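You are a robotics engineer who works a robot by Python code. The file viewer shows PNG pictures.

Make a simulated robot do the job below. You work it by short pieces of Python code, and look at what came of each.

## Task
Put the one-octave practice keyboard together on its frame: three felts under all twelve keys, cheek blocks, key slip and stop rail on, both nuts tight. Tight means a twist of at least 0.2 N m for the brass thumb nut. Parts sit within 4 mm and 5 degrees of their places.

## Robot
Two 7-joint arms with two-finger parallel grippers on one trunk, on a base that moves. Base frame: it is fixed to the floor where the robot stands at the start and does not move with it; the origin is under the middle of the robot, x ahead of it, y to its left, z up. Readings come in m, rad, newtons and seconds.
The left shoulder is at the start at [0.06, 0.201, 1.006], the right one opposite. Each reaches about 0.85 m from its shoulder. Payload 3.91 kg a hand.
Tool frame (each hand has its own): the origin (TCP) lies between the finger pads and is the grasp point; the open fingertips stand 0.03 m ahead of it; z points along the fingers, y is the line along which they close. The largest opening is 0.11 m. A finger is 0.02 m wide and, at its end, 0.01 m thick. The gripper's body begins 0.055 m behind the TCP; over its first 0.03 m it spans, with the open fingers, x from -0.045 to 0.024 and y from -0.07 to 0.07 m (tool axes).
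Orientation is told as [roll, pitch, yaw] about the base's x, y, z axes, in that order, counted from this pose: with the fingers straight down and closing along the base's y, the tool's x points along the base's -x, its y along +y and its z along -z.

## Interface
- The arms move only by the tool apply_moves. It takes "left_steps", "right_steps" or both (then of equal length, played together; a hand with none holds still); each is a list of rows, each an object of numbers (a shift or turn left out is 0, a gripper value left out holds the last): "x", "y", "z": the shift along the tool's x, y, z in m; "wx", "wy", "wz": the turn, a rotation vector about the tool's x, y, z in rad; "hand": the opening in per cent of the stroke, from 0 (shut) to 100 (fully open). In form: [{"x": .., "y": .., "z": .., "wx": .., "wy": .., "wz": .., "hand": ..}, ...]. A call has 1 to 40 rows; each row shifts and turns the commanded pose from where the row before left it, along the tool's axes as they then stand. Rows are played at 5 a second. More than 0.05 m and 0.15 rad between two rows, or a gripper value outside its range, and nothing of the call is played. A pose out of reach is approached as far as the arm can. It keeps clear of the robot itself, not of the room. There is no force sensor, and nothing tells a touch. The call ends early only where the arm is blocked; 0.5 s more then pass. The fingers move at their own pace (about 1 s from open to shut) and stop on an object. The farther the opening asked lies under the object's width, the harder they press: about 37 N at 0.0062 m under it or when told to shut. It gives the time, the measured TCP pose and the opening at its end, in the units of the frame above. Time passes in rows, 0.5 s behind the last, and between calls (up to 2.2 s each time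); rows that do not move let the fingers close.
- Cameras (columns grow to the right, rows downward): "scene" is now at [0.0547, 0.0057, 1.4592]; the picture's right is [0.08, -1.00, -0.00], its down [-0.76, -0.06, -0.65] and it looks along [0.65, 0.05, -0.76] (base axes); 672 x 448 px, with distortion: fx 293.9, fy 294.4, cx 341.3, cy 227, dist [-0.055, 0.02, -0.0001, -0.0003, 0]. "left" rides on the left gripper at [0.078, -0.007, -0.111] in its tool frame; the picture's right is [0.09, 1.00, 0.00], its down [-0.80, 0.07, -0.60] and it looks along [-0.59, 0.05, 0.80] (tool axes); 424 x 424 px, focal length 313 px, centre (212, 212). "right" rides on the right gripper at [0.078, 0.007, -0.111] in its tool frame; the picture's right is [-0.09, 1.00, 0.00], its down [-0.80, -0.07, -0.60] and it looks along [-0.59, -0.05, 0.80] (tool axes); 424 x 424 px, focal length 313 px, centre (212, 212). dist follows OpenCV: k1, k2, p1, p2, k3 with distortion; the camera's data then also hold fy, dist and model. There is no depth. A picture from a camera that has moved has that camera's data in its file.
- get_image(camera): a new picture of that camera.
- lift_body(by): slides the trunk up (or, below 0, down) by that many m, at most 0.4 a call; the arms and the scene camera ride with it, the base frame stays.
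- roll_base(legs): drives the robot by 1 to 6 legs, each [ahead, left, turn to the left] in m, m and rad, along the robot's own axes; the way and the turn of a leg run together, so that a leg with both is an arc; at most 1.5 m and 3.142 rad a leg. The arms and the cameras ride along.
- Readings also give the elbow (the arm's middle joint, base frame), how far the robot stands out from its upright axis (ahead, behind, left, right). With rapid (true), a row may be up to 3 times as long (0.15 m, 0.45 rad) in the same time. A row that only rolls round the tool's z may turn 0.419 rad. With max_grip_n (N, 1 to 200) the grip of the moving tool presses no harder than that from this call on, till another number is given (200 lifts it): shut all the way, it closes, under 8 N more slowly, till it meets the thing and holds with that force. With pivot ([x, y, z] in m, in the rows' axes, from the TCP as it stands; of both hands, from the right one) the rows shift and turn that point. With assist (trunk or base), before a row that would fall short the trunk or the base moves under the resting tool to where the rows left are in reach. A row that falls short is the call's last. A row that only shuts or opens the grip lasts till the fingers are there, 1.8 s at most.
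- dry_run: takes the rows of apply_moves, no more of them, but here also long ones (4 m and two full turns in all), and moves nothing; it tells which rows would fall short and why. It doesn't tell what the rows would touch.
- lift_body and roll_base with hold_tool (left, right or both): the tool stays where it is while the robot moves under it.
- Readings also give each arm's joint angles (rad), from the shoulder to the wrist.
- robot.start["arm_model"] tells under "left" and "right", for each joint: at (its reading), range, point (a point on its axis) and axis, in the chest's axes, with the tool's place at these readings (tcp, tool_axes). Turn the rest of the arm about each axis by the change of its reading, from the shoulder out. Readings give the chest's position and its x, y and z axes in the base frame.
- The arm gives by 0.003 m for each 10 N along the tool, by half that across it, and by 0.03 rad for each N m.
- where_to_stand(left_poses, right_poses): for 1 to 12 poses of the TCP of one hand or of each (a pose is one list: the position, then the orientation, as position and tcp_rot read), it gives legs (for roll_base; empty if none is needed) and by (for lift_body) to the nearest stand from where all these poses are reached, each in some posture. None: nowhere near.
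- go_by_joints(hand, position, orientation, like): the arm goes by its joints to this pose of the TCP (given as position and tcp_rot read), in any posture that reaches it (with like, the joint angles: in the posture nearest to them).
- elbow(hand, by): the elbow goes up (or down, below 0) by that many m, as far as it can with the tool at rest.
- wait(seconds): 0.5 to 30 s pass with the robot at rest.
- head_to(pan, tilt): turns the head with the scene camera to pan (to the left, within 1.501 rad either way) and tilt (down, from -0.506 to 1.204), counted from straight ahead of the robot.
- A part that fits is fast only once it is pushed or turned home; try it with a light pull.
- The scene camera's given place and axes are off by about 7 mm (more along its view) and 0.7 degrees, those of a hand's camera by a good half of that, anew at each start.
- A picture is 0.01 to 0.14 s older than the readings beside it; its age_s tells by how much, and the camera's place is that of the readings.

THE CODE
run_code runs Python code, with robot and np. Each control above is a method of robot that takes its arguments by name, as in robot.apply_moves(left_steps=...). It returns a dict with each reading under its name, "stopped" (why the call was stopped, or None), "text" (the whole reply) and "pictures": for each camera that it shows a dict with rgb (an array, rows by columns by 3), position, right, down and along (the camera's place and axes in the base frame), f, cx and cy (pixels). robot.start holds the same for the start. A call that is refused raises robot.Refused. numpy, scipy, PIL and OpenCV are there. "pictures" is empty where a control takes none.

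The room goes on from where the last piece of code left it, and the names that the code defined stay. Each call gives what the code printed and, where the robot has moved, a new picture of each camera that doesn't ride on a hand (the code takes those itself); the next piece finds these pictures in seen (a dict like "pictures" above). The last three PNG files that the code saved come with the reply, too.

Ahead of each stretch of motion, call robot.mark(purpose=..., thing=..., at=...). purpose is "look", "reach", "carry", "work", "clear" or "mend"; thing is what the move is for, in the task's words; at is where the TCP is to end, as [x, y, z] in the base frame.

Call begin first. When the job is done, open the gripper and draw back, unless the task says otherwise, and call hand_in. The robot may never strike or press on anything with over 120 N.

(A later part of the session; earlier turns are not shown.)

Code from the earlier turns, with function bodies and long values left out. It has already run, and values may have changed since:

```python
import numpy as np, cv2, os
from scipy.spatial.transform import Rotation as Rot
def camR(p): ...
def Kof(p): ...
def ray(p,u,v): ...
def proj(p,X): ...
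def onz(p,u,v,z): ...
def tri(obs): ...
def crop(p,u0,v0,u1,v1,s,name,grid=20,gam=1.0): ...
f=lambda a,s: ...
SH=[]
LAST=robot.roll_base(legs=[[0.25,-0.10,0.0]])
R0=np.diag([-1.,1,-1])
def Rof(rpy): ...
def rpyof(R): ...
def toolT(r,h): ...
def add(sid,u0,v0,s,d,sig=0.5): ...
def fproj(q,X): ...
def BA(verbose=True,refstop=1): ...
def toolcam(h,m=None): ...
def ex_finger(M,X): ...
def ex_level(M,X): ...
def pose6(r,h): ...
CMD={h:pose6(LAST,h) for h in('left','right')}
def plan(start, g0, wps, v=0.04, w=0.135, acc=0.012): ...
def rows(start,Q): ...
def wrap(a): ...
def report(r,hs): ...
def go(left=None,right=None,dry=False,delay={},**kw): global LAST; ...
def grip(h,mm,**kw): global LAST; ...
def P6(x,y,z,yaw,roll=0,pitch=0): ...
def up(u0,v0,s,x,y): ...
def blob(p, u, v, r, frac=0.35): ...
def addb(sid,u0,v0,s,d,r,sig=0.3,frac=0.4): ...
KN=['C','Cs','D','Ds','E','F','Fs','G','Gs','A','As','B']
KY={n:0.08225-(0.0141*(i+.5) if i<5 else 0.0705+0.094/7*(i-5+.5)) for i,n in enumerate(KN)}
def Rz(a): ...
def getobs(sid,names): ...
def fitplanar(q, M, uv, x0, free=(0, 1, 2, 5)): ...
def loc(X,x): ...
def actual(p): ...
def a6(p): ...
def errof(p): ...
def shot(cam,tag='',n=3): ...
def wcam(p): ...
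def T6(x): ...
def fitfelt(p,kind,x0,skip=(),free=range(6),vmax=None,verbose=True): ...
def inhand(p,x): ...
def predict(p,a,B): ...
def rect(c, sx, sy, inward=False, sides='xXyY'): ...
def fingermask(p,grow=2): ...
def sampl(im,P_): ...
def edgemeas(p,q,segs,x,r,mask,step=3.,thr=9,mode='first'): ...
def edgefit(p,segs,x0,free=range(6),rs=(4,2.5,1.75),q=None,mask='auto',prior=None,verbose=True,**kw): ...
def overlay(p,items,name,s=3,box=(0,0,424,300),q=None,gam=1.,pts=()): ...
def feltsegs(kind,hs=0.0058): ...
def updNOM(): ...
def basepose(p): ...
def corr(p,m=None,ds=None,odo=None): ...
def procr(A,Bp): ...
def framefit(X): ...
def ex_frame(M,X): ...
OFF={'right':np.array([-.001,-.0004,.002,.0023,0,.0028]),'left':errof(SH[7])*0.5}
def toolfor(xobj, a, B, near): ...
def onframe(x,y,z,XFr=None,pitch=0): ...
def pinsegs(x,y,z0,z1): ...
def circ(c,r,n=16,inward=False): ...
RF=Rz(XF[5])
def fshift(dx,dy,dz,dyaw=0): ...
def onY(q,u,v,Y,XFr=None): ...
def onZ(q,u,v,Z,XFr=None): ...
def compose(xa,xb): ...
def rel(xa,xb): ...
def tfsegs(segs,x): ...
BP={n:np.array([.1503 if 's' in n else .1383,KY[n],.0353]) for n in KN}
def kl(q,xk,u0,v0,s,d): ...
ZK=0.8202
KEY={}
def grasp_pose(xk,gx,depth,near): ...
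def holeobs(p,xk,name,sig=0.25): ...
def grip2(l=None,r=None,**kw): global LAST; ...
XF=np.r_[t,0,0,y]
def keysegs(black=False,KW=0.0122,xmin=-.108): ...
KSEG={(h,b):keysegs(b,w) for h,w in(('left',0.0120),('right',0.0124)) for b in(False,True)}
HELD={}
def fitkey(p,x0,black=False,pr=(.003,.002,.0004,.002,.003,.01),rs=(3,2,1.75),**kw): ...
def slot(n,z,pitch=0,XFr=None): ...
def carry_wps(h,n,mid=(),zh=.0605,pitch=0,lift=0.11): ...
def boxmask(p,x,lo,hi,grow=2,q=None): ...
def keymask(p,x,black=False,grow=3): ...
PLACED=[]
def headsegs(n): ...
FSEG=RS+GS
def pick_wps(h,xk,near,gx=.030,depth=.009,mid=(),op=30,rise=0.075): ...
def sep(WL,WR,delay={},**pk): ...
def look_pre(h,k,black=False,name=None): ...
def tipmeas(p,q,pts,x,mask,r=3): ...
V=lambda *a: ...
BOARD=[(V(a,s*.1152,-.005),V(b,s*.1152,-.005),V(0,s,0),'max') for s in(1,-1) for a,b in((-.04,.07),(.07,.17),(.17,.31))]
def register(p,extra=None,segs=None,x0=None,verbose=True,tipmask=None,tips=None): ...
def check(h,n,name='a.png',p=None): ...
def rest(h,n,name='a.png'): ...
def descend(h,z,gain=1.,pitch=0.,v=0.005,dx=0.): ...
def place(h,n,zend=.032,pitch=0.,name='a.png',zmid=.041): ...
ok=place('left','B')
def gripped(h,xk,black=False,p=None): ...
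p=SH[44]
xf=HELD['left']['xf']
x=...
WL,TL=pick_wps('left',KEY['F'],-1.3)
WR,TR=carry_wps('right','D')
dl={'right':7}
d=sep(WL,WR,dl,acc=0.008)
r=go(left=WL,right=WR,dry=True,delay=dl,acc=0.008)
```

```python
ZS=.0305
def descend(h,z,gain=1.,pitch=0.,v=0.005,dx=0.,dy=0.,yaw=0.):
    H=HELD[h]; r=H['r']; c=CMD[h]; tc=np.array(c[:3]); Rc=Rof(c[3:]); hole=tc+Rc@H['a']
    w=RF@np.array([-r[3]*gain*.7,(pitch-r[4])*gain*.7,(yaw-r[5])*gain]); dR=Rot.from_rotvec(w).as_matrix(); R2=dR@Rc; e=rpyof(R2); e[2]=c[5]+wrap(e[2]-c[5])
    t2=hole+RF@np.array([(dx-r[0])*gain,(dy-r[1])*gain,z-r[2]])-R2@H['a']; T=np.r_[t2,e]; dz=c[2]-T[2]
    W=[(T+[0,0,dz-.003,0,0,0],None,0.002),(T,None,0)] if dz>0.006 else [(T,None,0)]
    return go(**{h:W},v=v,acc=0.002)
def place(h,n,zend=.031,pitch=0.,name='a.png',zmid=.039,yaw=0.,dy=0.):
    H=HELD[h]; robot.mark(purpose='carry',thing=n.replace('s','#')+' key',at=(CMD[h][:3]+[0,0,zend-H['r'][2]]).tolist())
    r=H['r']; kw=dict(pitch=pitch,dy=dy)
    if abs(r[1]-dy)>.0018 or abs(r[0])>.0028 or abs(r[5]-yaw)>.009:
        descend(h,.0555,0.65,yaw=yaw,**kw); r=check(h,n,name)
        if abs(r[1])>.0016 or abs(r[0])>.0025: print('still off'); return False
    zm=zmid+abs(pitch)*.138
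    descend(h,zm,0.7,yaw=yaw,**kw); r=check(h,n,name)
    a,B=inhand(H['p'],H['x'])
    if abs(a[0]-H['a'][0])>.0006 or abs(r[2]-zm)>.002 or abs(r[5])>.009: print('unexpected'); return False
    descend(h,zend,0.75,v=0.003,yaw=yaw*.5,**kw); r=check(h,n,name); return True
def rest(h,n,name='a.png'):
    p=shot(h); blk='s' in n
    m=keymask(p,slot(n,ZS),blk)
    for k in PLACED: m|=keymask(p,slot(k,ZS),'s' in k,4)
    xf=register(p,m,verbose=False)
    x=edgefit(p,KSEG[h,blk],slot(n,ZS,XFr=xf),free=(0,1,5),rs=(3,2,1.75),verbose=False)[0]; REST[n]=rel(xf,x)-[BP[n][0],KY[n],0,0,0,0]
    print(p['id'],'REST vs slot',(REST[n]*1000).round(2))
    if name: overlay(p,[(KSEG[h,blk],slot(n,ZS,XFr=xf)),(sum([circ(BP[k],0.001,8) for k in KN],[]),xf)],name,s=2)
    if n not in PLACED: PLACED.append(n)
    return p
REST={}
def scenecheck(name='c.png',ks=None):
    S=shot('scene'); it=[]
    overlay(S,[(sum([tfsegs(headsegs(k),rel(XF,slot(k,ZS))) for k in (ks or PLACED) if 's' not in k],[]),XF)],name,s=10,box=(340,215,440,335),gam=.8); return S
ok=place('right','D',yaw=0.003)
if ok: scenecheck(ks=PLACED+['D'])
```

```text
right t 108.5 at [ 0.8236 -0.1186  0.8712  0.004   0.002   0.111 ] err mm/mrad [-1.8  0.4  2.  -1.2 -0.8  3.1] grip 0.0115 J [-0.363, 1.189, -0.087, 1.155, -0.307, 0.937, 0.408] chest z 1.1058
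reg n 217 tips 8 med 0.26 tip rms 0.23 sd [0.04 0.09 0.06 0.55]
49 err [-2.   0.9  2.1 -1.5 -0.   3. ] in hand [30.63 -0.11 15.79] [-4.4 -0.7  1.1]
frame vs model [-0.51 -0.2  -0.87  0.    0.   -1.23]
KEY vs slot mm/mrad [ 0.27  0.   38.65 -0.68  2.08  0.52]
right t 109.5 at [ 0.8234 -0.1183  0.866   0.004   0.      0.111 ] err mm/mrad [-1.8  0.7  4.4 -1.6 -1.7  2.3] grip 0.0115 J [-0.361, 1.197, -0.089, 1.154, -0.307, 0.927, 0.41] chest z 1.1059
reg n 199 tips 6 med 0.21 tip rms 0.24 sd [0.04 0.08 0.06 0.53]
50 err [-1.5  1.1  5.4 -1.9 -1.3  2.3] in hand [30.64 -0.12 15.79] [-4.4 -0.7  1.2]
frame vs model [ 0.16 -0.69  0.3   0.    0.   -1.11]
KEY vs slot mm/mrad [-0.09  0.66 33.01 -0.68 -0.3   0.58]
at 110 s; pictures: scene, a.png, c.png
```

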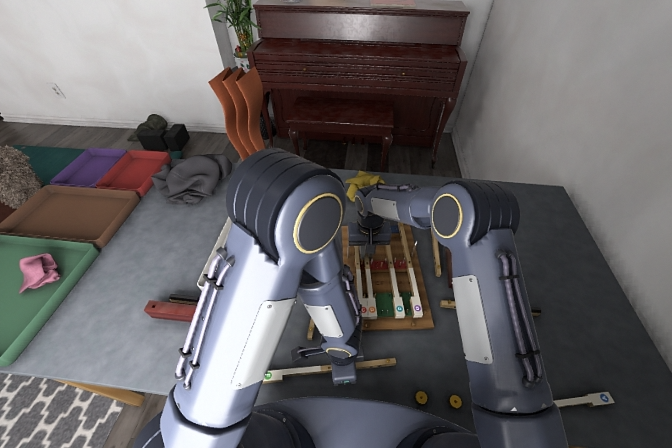

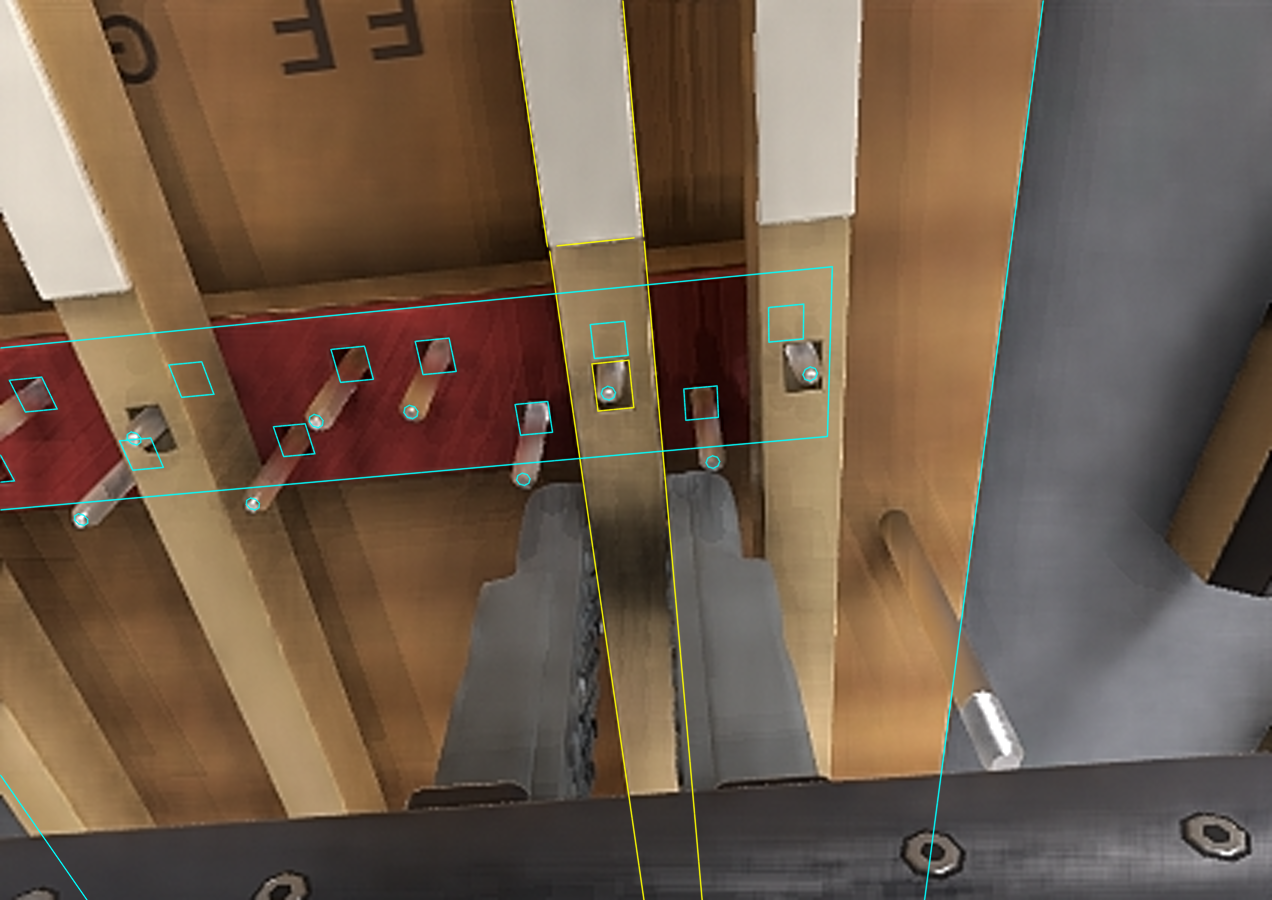

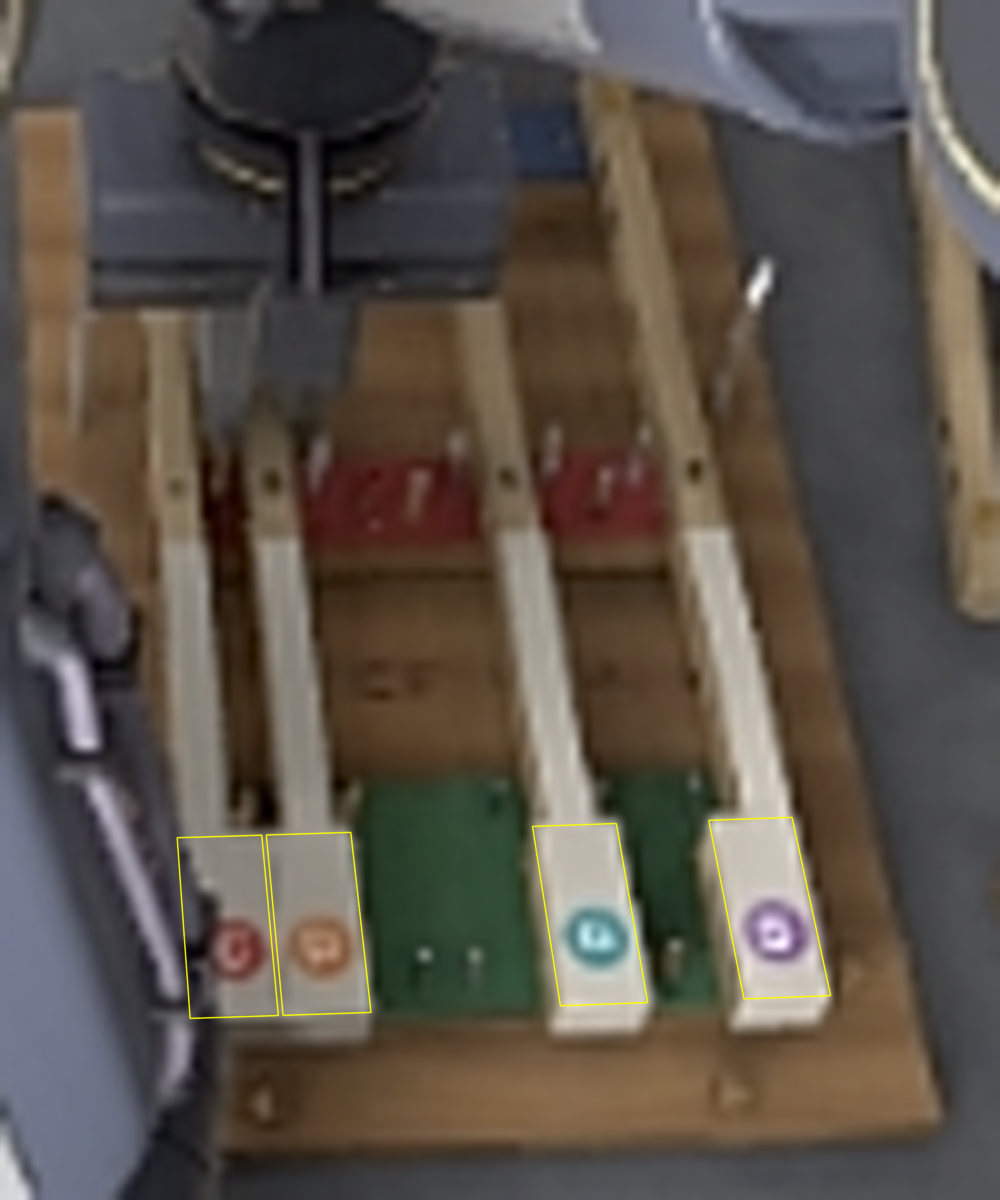

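```python
robot.mark(purpose='clear',thing='D key (right hand lets go); left hand grips the F key',at=CMD['right'][:3].tolist())
grip2(0,17.5,max_grip_n=20); rest('right','D','b.png'); L=gripped('left',KEY['F']); scenecheck()
```

```text
left t 111.4 at [ 0.5164 -0.0699  0.8369 -0.002   0.     -1.384 ] err mm/mrad [-0.2  1.1 -1.1 -2.   1.   3.2] grip 0.0114 J [-0.731, 0.967, -0.147, 2.286, -0.993, 0.188, 0.258] chest z 1.1058
right t 111.4 at [ 0.8226 -0.1168  0.8636  0.004   0.002   0.111 ] err mm/mrad [-2.6  2.2  2.  -1.6  0.3  2.3] grip 0.0175 J [-0.361, 1.203, -0.091, 1.155, -0.309, 0.923, 0.41] chest z 1.1058
52 REST vs slot [ 0.51  0.58 30.5   0.    0.   -0.58]
fit [ 0.5114 -0.0409  0.8202  0.      0.     -1.3887] n 126 med|e| 0.17 inl 0.93 sd [0.02 0.04 0.62]
53 in hand [29.9943  0.0605 16.9356] [ 2.6 -0.1 -5.5]
at 111 s; pictures: scene, b.png, c.png
```

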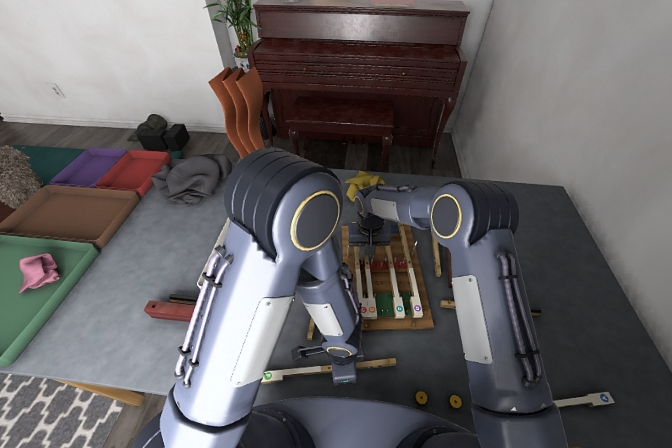

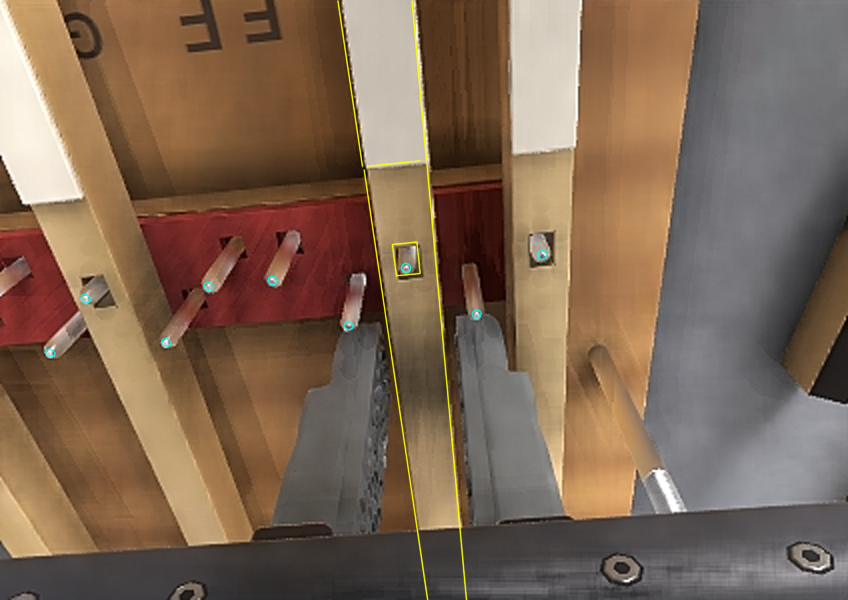

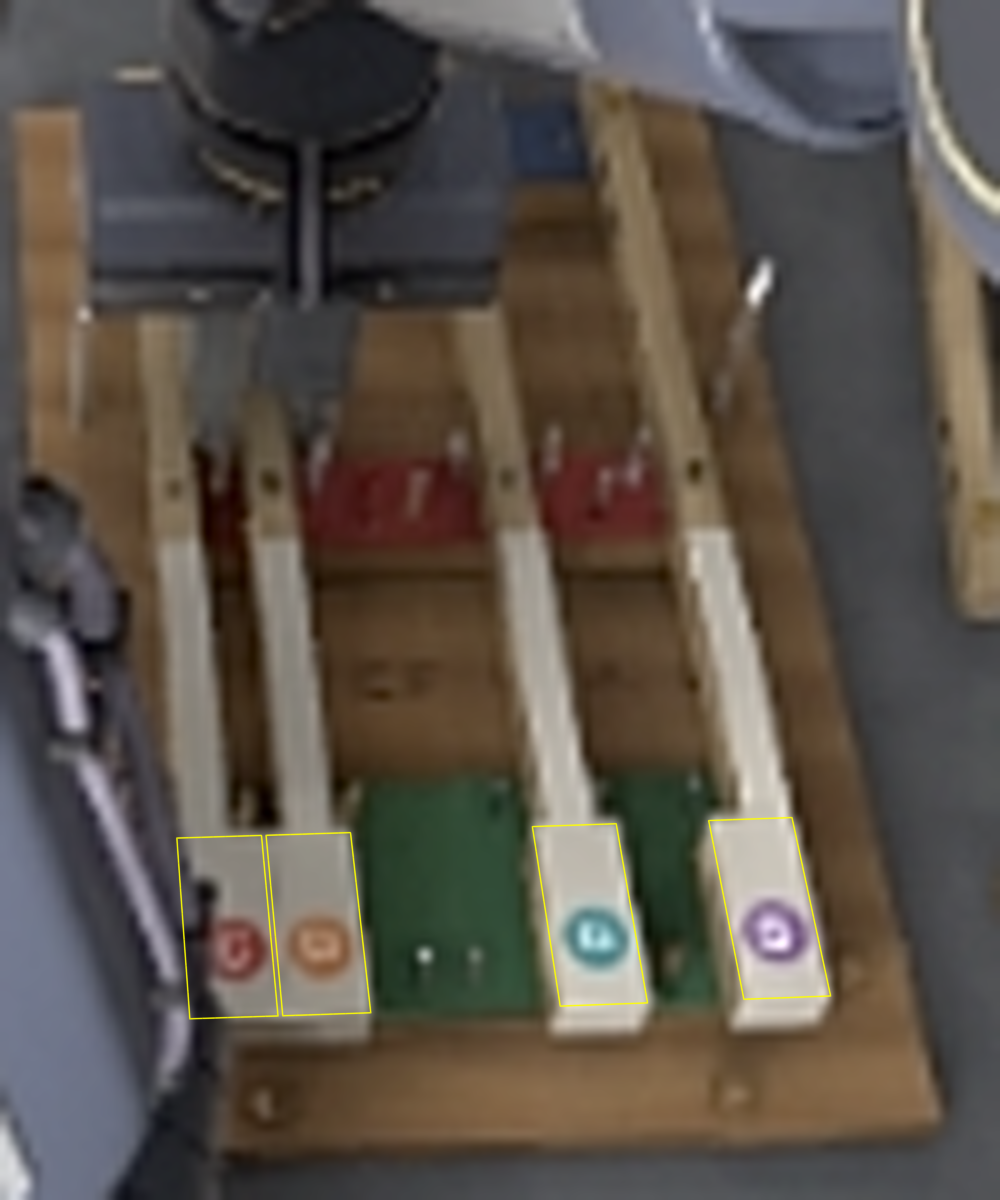

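```python
def allrest(p,ks=None,xf=None,held=None):
    m=np.zeros((424,424),bool)
    for k in PLACED: m|=keymask(p,slot(k,ZS),'s' in k,4)
    if held is not None: m|=held
    xf=register(p,m,verbose=False,tipmask=held) if xf is None else xf; out={}
    for k in ks or PLACED:
        try:
            fm=fingermask(p) if held is None else fingermask(p)|held
            x,(mm,e)=edgefit(p,KSEG[p['cam'],'s' in k],slot(k,ZS,XFr=xf),free=(0,1,5),rs=(3,2,1.75),verbose=False,mask=fm)
            out[k]=rel(xf,x)-[BP[k][0],KY[k],0,0,0,0]; print(k,(out[k][[0,1,5]]*1000).round(2),'n',len(mm),'med',np.median(np.abs(e)).round(2))
        except Exception as ex: pass
    return xf,out
for sid in(50,52):
    xf,o=allrest(SH[sid],['C','D','G']); print('hand in frame',loc(actual(SH[sid])[0],xf)*1000)
p=SH[52]; c=toolcam('right'); w=p['last']['right_grip_width']/2
crop(p,215,150,290,215,14,'a.png',grid=10,gam=.7)
def ontoolx(h,u,v,X):
    o,d=ray(toolcam(h),u,v); return o+d*(X-o[0])/d[0]
print('half opening',w)
```

```text
C [ 0.49 -0.39 -2.26] n 143 med 0.3
D [0.54 0.47 0.06] n 118 med 0.12
G [0.56 0.43 1.62] n 173 med 0.16
hand in frame [168.8711  47.6854  48.7968]
C [0.63 0.56 3.98] n 135 med 0.42
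D [ 0.51  0.58 -0.6 ] n 164 med 0.16
G [0.5  0.52 1.45] n 171 med 0.17
hand in frame [168.5631  47.5627  46.3854]
half opening 0.00875
at 111 s; pictures: a.png
```

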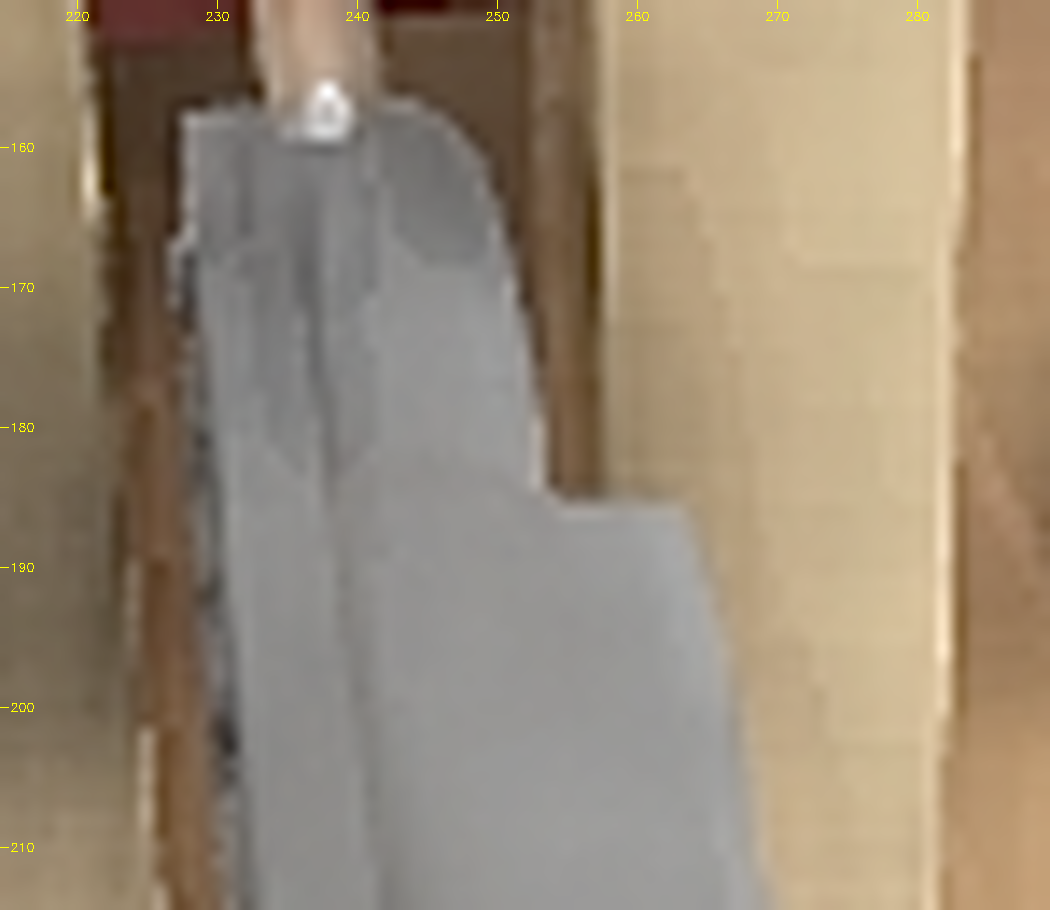

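```python
for n,(a_,b_) in dict(tipin=(183,112),tipout=(440,108),o1=(500,200),o2=(545,490),step=(685,503),o3=(740,720),o4=(772,905)).items():
    print(n,(ontoolx('right',*up(215,150,14,a_,b_),0.0098)-[0,w,0])*1000)
print(LAST['text'])
```

```text
tipin [ 9.8     0.4232 28.007 ]
tipout [ 9.8     9.3861 26.5673]
o1 [ 9.8    10.7592 19.4133]
o2 [ 9.8    10.2234  0.7266]
step [ 9.8    14.2565 -0.6678]
o3 [  9.8     14.2216 -12.2122]
o4 [  9.8     13.8141 -20.7851]
t: 111.4
left_position: [0.5164, -0.0699, 0.8369]
left_tcp_rot: [-0.002, 0.0, -1.384]
left_grip_width: 0.0114
left_joint angles: [-0.731, 0.967, -0.147, 2.286, -0.993, 0.188, 0.258]
left_elbow: [0.5179, -0.0092, 1.3476]
right_position: [0.8226, -0.1168, 0.8636]
right_tcp_rot: [0.004, 0.002, 0.111]
right_grip_width: 0.0175
right_joint angles: [-0.361, 1.203, -0.091, 1.155, -0.309, 0.923, 0.41]
right_elbow: [0.6083, -0.242, 1.2589]
left joints allow a turn about the tool's z of: [3.491, -4.887]
right joints allow a turn about the tool's z of: [2.967, -3.665]
trunk travel left (down, up): [-0.55, 0.04]
robot x, y, heading: [0.2512, -0.1027, -0.003]
stands out: [0.628, 0.287, 0.299, 0.292]
chest position: [0.2527, -0.1043, 1.1058]
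chest axes: [[1.0, -0.0044, -0.0022], [0.0044, 1.0, 0.0001], [0.0022, -0.0001, 1.0]]
head pan, tilt: [0.08, 0.86]
at 111 s; pictures: none, as the robot has not moved
```

```python
def carry_wps(h,n,mid=(),zh=.0585,pitch=0,lift=0.11):
    H=HELD[h]; T=toolfor(slot(n,zh,pitch),H['a'],H['B'],0.11)-OFF[h]; c=CMD[h]
    return [(c+[0,0,lift,0,0,0],None,0.05)]+list(mid)+[(T+[0,0,.06,0,0,0],None,0.035),(T,None,0)],T
def check(h,n,name='a.png',p=None):
    p=p or shot(h); H=HELD[h]; x=edgefit(p,KSEG[h,H['black']],predict(p,H['a'],H['B']),free=(0,1,5),rs=(3,2,1.75),verbose=False)[0]; a,B=inhand(p,x)
    m0=keymask(p,x,H['black']); m=m0.copy()
    for k in PLACED: m|=keymask(p,slot(k,ZS),'s' in k,4)
    xf=register(p,m,tipmask=m0); r=rel(xf,x)-[BP[n][0],KY[n],0,0,0,0]
    print(p['id'],'err',(errof(p)*1000).round(1),'in hand',(a*1000).round(2),(Rot.from_matrix(R0.T@B).as_rotvec()*1000).round(1)); print('frame vs model',(rel(XF,xf)*1000).round(2)); print('KEY vs slot mm/mrad',(r*1000).round(2))
    if name: overlay(p,[(KSEG[h,H['black']],x),(FSEG+BOARD+sum([circ(BP[k],0.001,8) for k in KN],[]),xf)],name)
    H.update(x=x,xf=xf,r=r,p=p,m0=m0); return r
WR,TR=pick_wps('right',KEY['A'],1.7,depth=.008); WL,TL=carry_wps('left','F')
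dl={'left':7}; d=sep(WL,WR,dl,acc=0.008); r=go(left=WL,right=WR,dry=True,delay=dl,acc=0.008)
if 'fall short' not in r['text'] and d>0.24:
    robot.mark(purpose='carry',thing='F key (left hand); right hand reaches for the A key',at=TL[:3].tolist())
    go(left=WL,right=WR,delay=dl,acc=0.008)
    look_pre('right','A'); check('left','F')
```

```text
least hand distance 0.256 row 8 of 27
27 rows: every row is in reach
left t 118.0 at [ 0.8267 -0.1587  0.8929 -0.006   0.      0.118 ] err mm/mrad [-0.9  1.6 -0.2 -3.4  0.9 -0.2] grip 0.0113 J [-0.459, 1.264, -0.066, 0.986, -0.286, 1.056, 0.717] chest z 1.1062
right t 118.0 at [ 0.4615 -0.4962  0.838   0.004  -0.005   1.751 ] err mm/mrad [-0.2  0.6  1.8  3.  -5.   2.9] grip 0.0299 J [0.641, 0.485, -0.323, 2.353, -0.929, 0.082, -1.745] chest z 1.1062
fit [ 0.4663 -0.5255  0.8202  0.      0.      1.7485] n 180 med|e| 0.18 inl 0.98 sd [0.02 0.04 0.52]
55 A err [-0.6  0.4  1.8  2.1 -3.8  2.3] between fingers [29.7  0.1 17.7] [-3.1  3.8 -1.9]
reg n 256 tips 10 med 0.18 tip rms 0.23 sd [0.03 0.07 0.05 0.37]
56 err [ 0.   1.7 -0.2 -3.7  1.9 -1.4] in hand [30.07  0.16 16.94] [ 2.6 -0.1 -3.7]
frame vs model [ 0.7   0.69  0.12  0.    0.   -0.91]
KEY vs slot mm/mrad [-0.7   0.28 58.02 -3.74  0.88  1.37]
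at 118 s; pictures: scene, r.png, a.png
```

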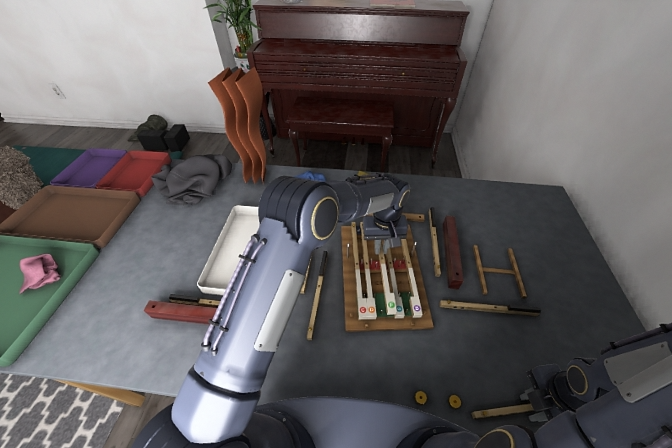

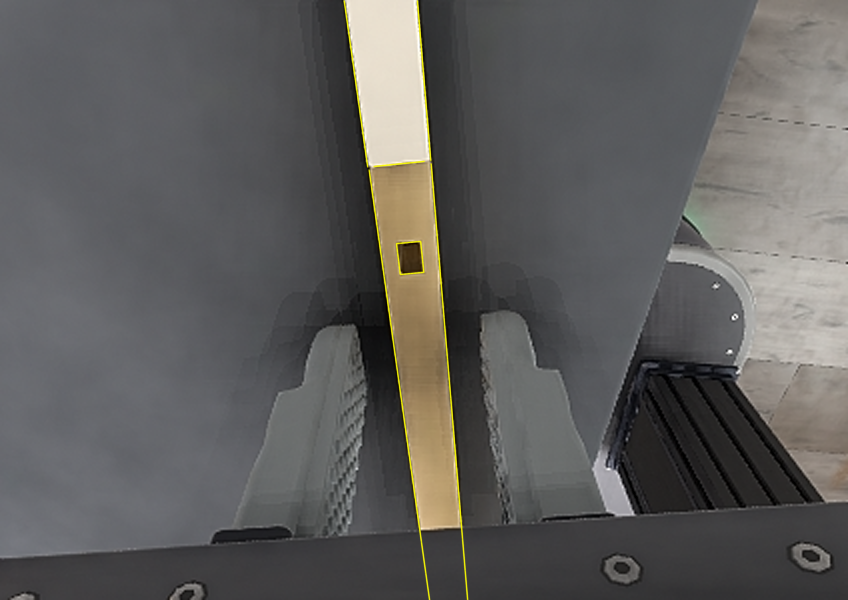

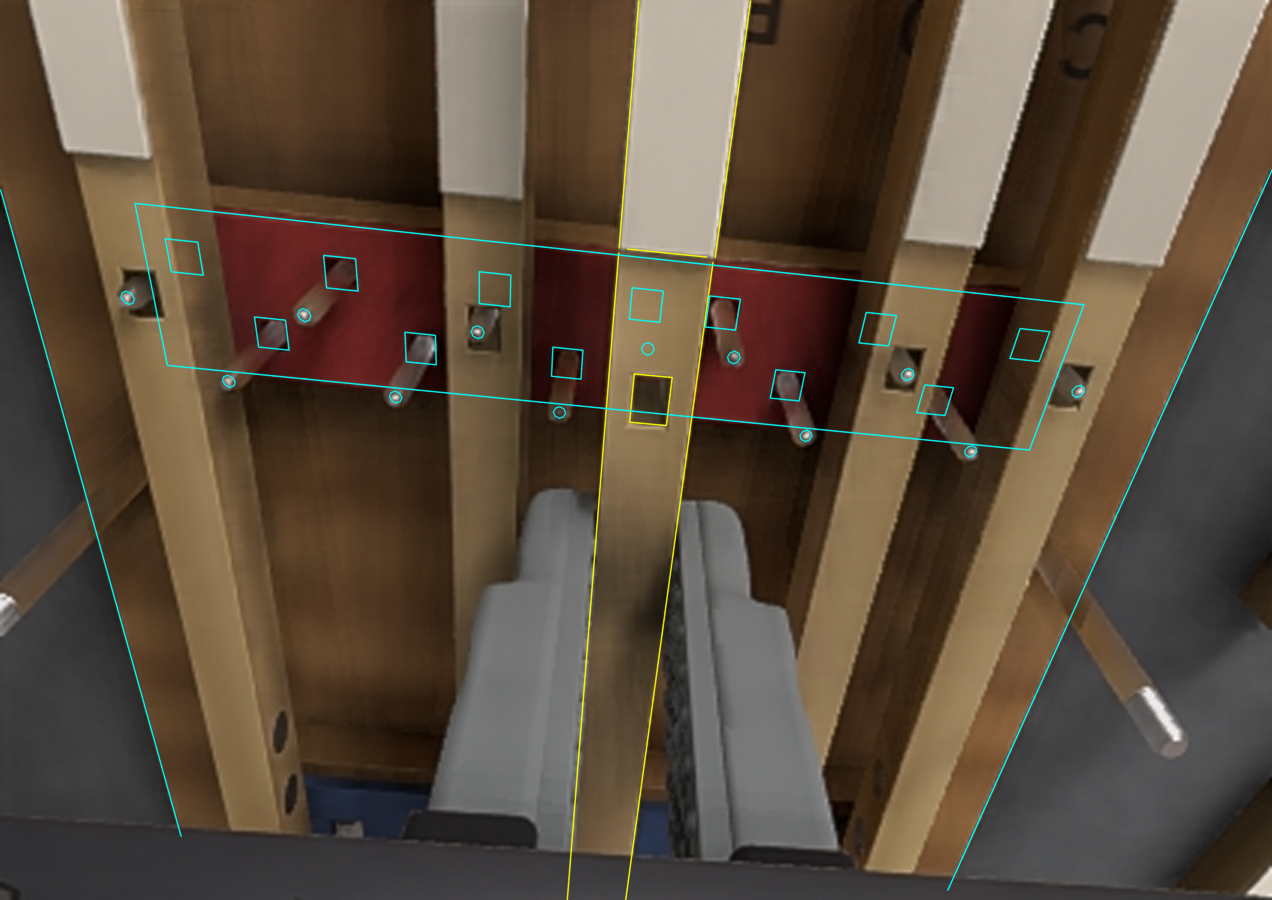

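```python
SHA=SH[55]
ok=place('left','F',yaw=-0.002,dy=.0002,zend=.0318)
if ok: scenecheck(ks=PLACED+['F'])
```

```text
left t 119.6 at [ 0.8283 -0.1593  0.8747 -0.006   0.      0.118 ] err mm/mrad [ 0.2  1.1  0.6 -5.2  1.3  2.1] grip 0.0113 J [-0.45, 1.297, -0.07, 0.981, -0.288, 1.028, 0.717] chest z 1.1062
reg n 203 tips 11 med 0.26 tip rms 0.23 sd [0.03 0.07 0.05 0.39]
57 err [-0.5  1.2  0.7 -5.   2.3  1.3] in hand [30.04  0.13 16.94] [ 2.6 -0.1 -2.8]
frame vs model [ 0.44  0.24  0.09  0.    0.   -1.37]
KEY vs slot mm/mrad [-0.45  0.2  39.91 -3.17  0.86  2.99]
left t 120.8 at [ 0.8275 -0.1597  0.8677 -0.006   0.      0.118 ] err mm/mrad [-0.9  0.7  1.7 -6.9  1.8  5.1] grip 0.0113 J [-0.445, 1.312, -0.072, 0.976, -0.29, 1.016, 0.717] chest z 1.1063
reg n 196 tips 10 med 0.32 tip rms 0.22 sd [0.03 0.07 0.05 0.4 ]
58 err [ 0.1  1.3  1.2 -7.   2.   4.2] in hand [30.07  0.1  16.94] [ 2.6 -0.1 -2.2]
frame vs model [ 0.47 -0.12  0.64  0.    0.   -1.17]
KEY vs slot mm/mrad [ 0.39  0.37 31.79 -3.5   0.05  3.34]
at 121 s; pictures: scene, a.png, c.png
```

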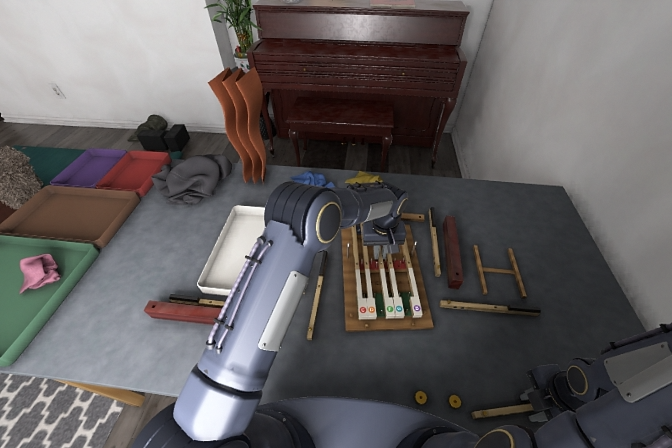

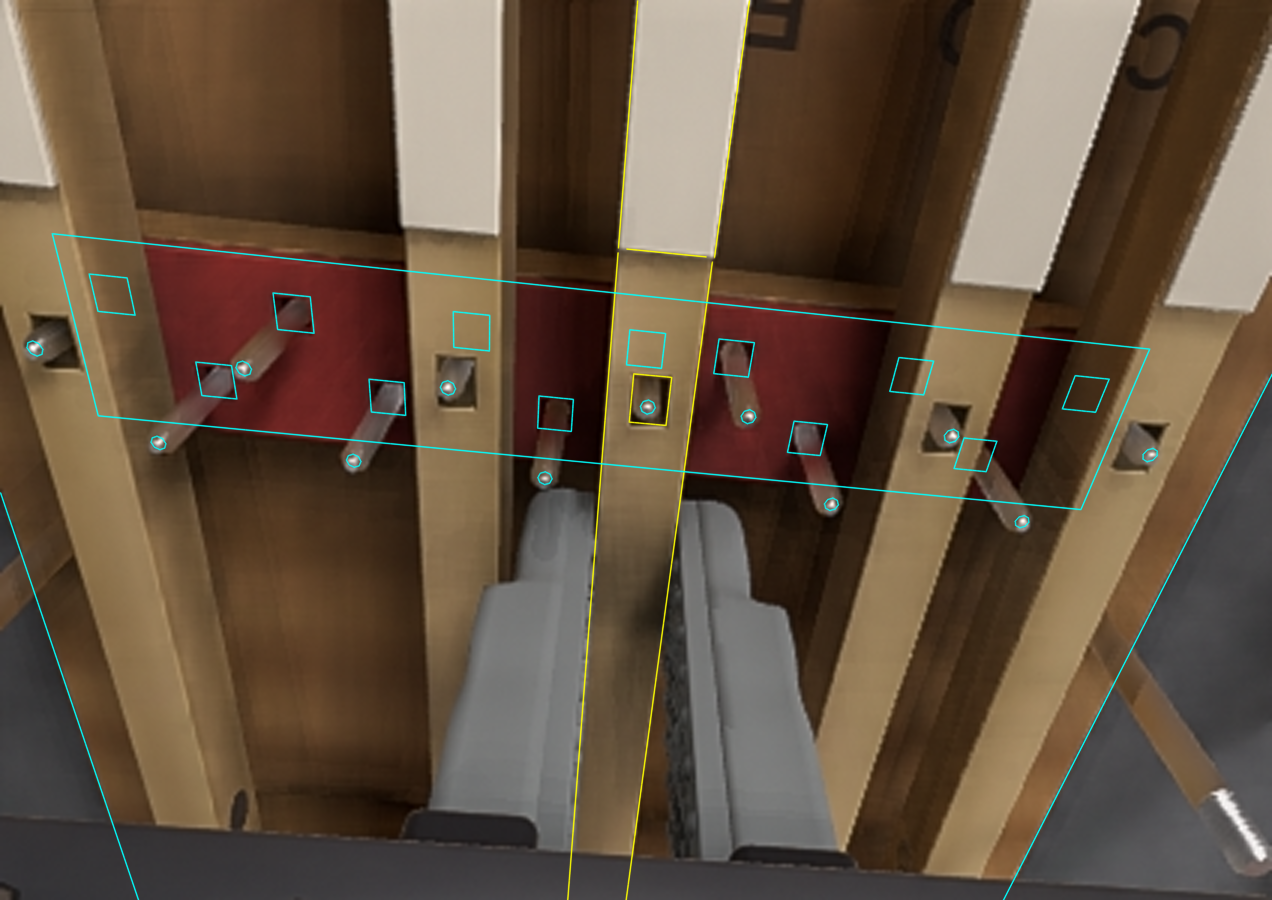

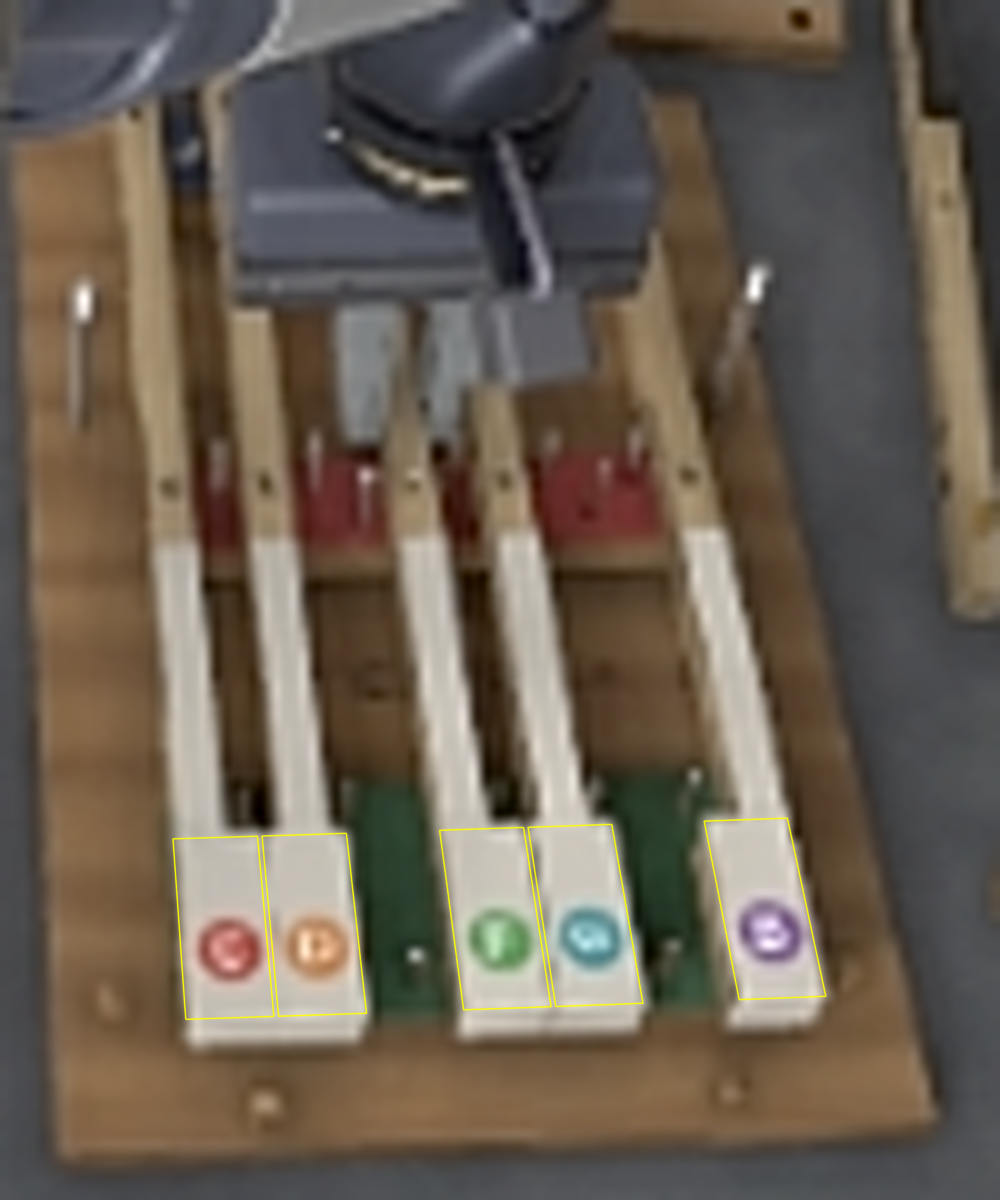

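```python
robot.mark(purpose='clear',thing='F key (left hand lets go); right hand grips the A key',at=CMD['left'][:3].tolist())
grip2(16.2,0,max_grip_n=20); p=rest('left','F','b.png'); allrest(p); Rr=gripped('right',KEY['A'])
```

```text
left t 123.2 at [ 0.8269 -0.1585  0.8647  0.001  -0.005   0.117 ] err mm/mrad [-1.5  1.9 -1.3  0.1 -3.2  4.1] grip 0.0165 J [-0.452, 1.312, -0.077, 0.983, -0.293, 1.009, 0.724] chest z 1.1063
right t 123.2 at [ 0.4609 -0.4958  0.838   0.      0.      1.749 ] err mm/mrad [-0.8  1.   1.8 -1.   0.   0.9] grip 0.0115 J [0.637, 0.483, -0.333, 2.356, -0.934, 0.073, -1.742] chest z 1.1063
60 REST vs slot [ 0.73  0.22 30.5   0.    0.    3.37]
G [ 0.71 -0.7  -6.6 ] n 138 med 0.16
C [0.61 0.86 5.75] n 174 med 0.11
B [0.73 0.   0.25] n 157 med 0.1
D [ 0.62  0.6  -1.05] n 164 med 0.08
F [0.74 0.22 3.38] n 182 med 0.19
fit [ 0.4653 -0.5254  0.8202  0.      0.      1.7482] n 117 med|e| 0.14 inl 0.98 sd [0.02 0.04 0.68]
61 in hand [29.4757 -0.1977 18.3831] [-0.3 -1.2 -0.5]
at 123 s; pictures: scene, b.png
```

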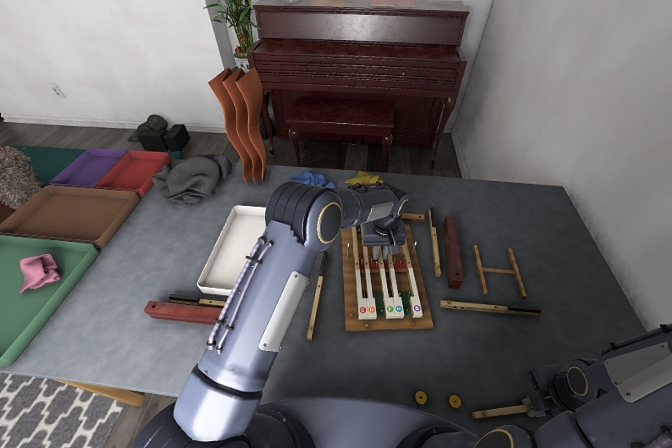

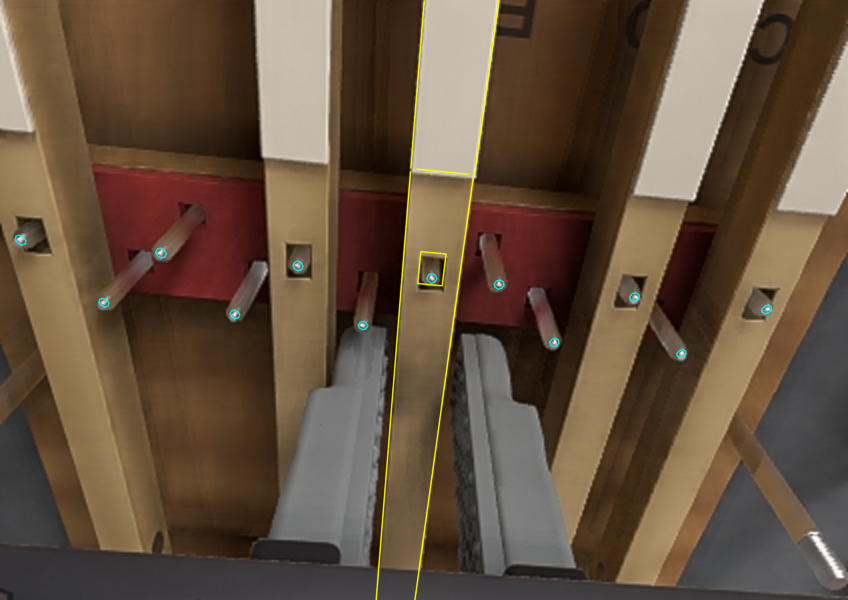

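```python
ZS=.0322
def carry_wps(h,n,mid=(),zh=.0605,pitch=0,lift=0.11):
    H=HELD[h]; T=toolfor(slot(n,zh,pitch),H['a'],H['B'],0.11)-OFF[h]; c=CMD[h]
    return [(c+[0,0,lift,0,0,0],None,0.05)]+list(mid)+[(T+[0,0,.06,0,0,0],None,0.035),(T,None,0)],T
OFF['left']=np.array([-.0003,.0011,.0,-.001,.001,0.001])
for near in(3.1,-3.1):
    WL,TL=pick_wps('left',KEY['E'],near,depth=.0055,op=26); print(TL); go(left=WL,dry=True,acc=0.008)
for k in('k1',):
  for near in(3.1,-3.1):
    T=grasp_pose(KEY[k],.025,.0055,near); go(left=[(T+[0,0,.07,0,0,0],None,0.03),(T,None,0)],dry=True)
```

```text
[ 0.8375  0.0522  0.8417  0.001  -0.001   3.1137]
30 rows: every row is in reach
[ 0.8375  0.0522  0.8417  0.001  -0.001  -3.1695]
32 rows: every row is in reach
27 rows: every row is in reach
29 rows: every row is in reach
at 123 s; pictures: scene
```

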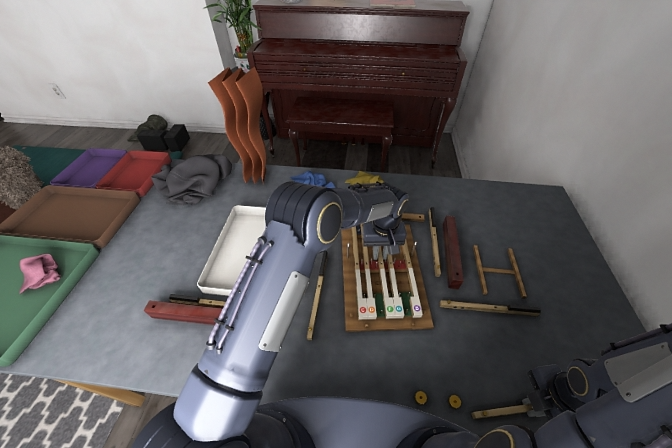

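```python
OFF['right']=np.array([-.0015,.0009,.003,-.001,-.001,.003])
WL,TL=pick_wps('left',KEY['E'],-3.1,depth=.0055,op=26); WR,TR=carry_wps('right','A')
dl={'right':4}; d=sep(WL,WR,dl,acc=0.008); r=go(left=WL,right=WR,dry=True,delay=dl,acc=0.008)
if 'fall short' not in r['text'] and d>0.2:
    robot.mark(purpose='carry',thing='A key (right hand); left hand reaches for the E key',at=TR[:3].tolist())
    go(left=WL,right=WR,delay=dl,acc=0.008)
    look_pre('left','E'); check('right','A')
```

```text
least hand distance 0.212 row 21 of 32
32 rows: every row is in reach
left t 131.6 at [0.8366 0.0535 0.8426 0.004  0.001  3.114 ] err mm/mrad [-0.9  1.3  0.9  3.   2.   0.3] grip 0.0294 J [0.216, 1.159, 0.456, 1.253, -0.948, 1.016, -2.562] chest z 1.1071
right t 131.6 at [ 0.833  -0.2138  0.8957 -0.001  -0.001   0.115 ] err mm/mrad [-1.6 -0.2  2.  -2.3 -3.2  4.7] grip 0.0114 J [-0.134, 1.044, 0.058, 1.253, -0.492, 0.96, 0.353] chest z 1.1071
fit [0.8674 0.052  0.8202 0.     0.     3.1128] n 193 med|e| 0.15 inl 0.88 sd [0.06 0.02 0.55]
62 E err [-0.8  1.1  0.2  2.8  1.6  1.6] between fingers [30.7  0.4 21.7] [-3.8 -0.6 -2.5]
reg n 143 tips 8 med 0.17 tip rms 0.21 sd [0.04 0.1  0.07 0.63]
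63 err [-2.1  0.2  2.  -3.2 -2.5  3.3] in hand [29.71 -0.09 18.38] [-0.3 -1.2 -0.8]
frame vs model [ 0.08 -0.26 -0.14  0.    0.   -2.53]
KEY vs slot mm/mrad [-0.89  0.02 59.63 -2.17 -1.51  2.52]
at 132 s; pictures: scene, l.png, a.png
```

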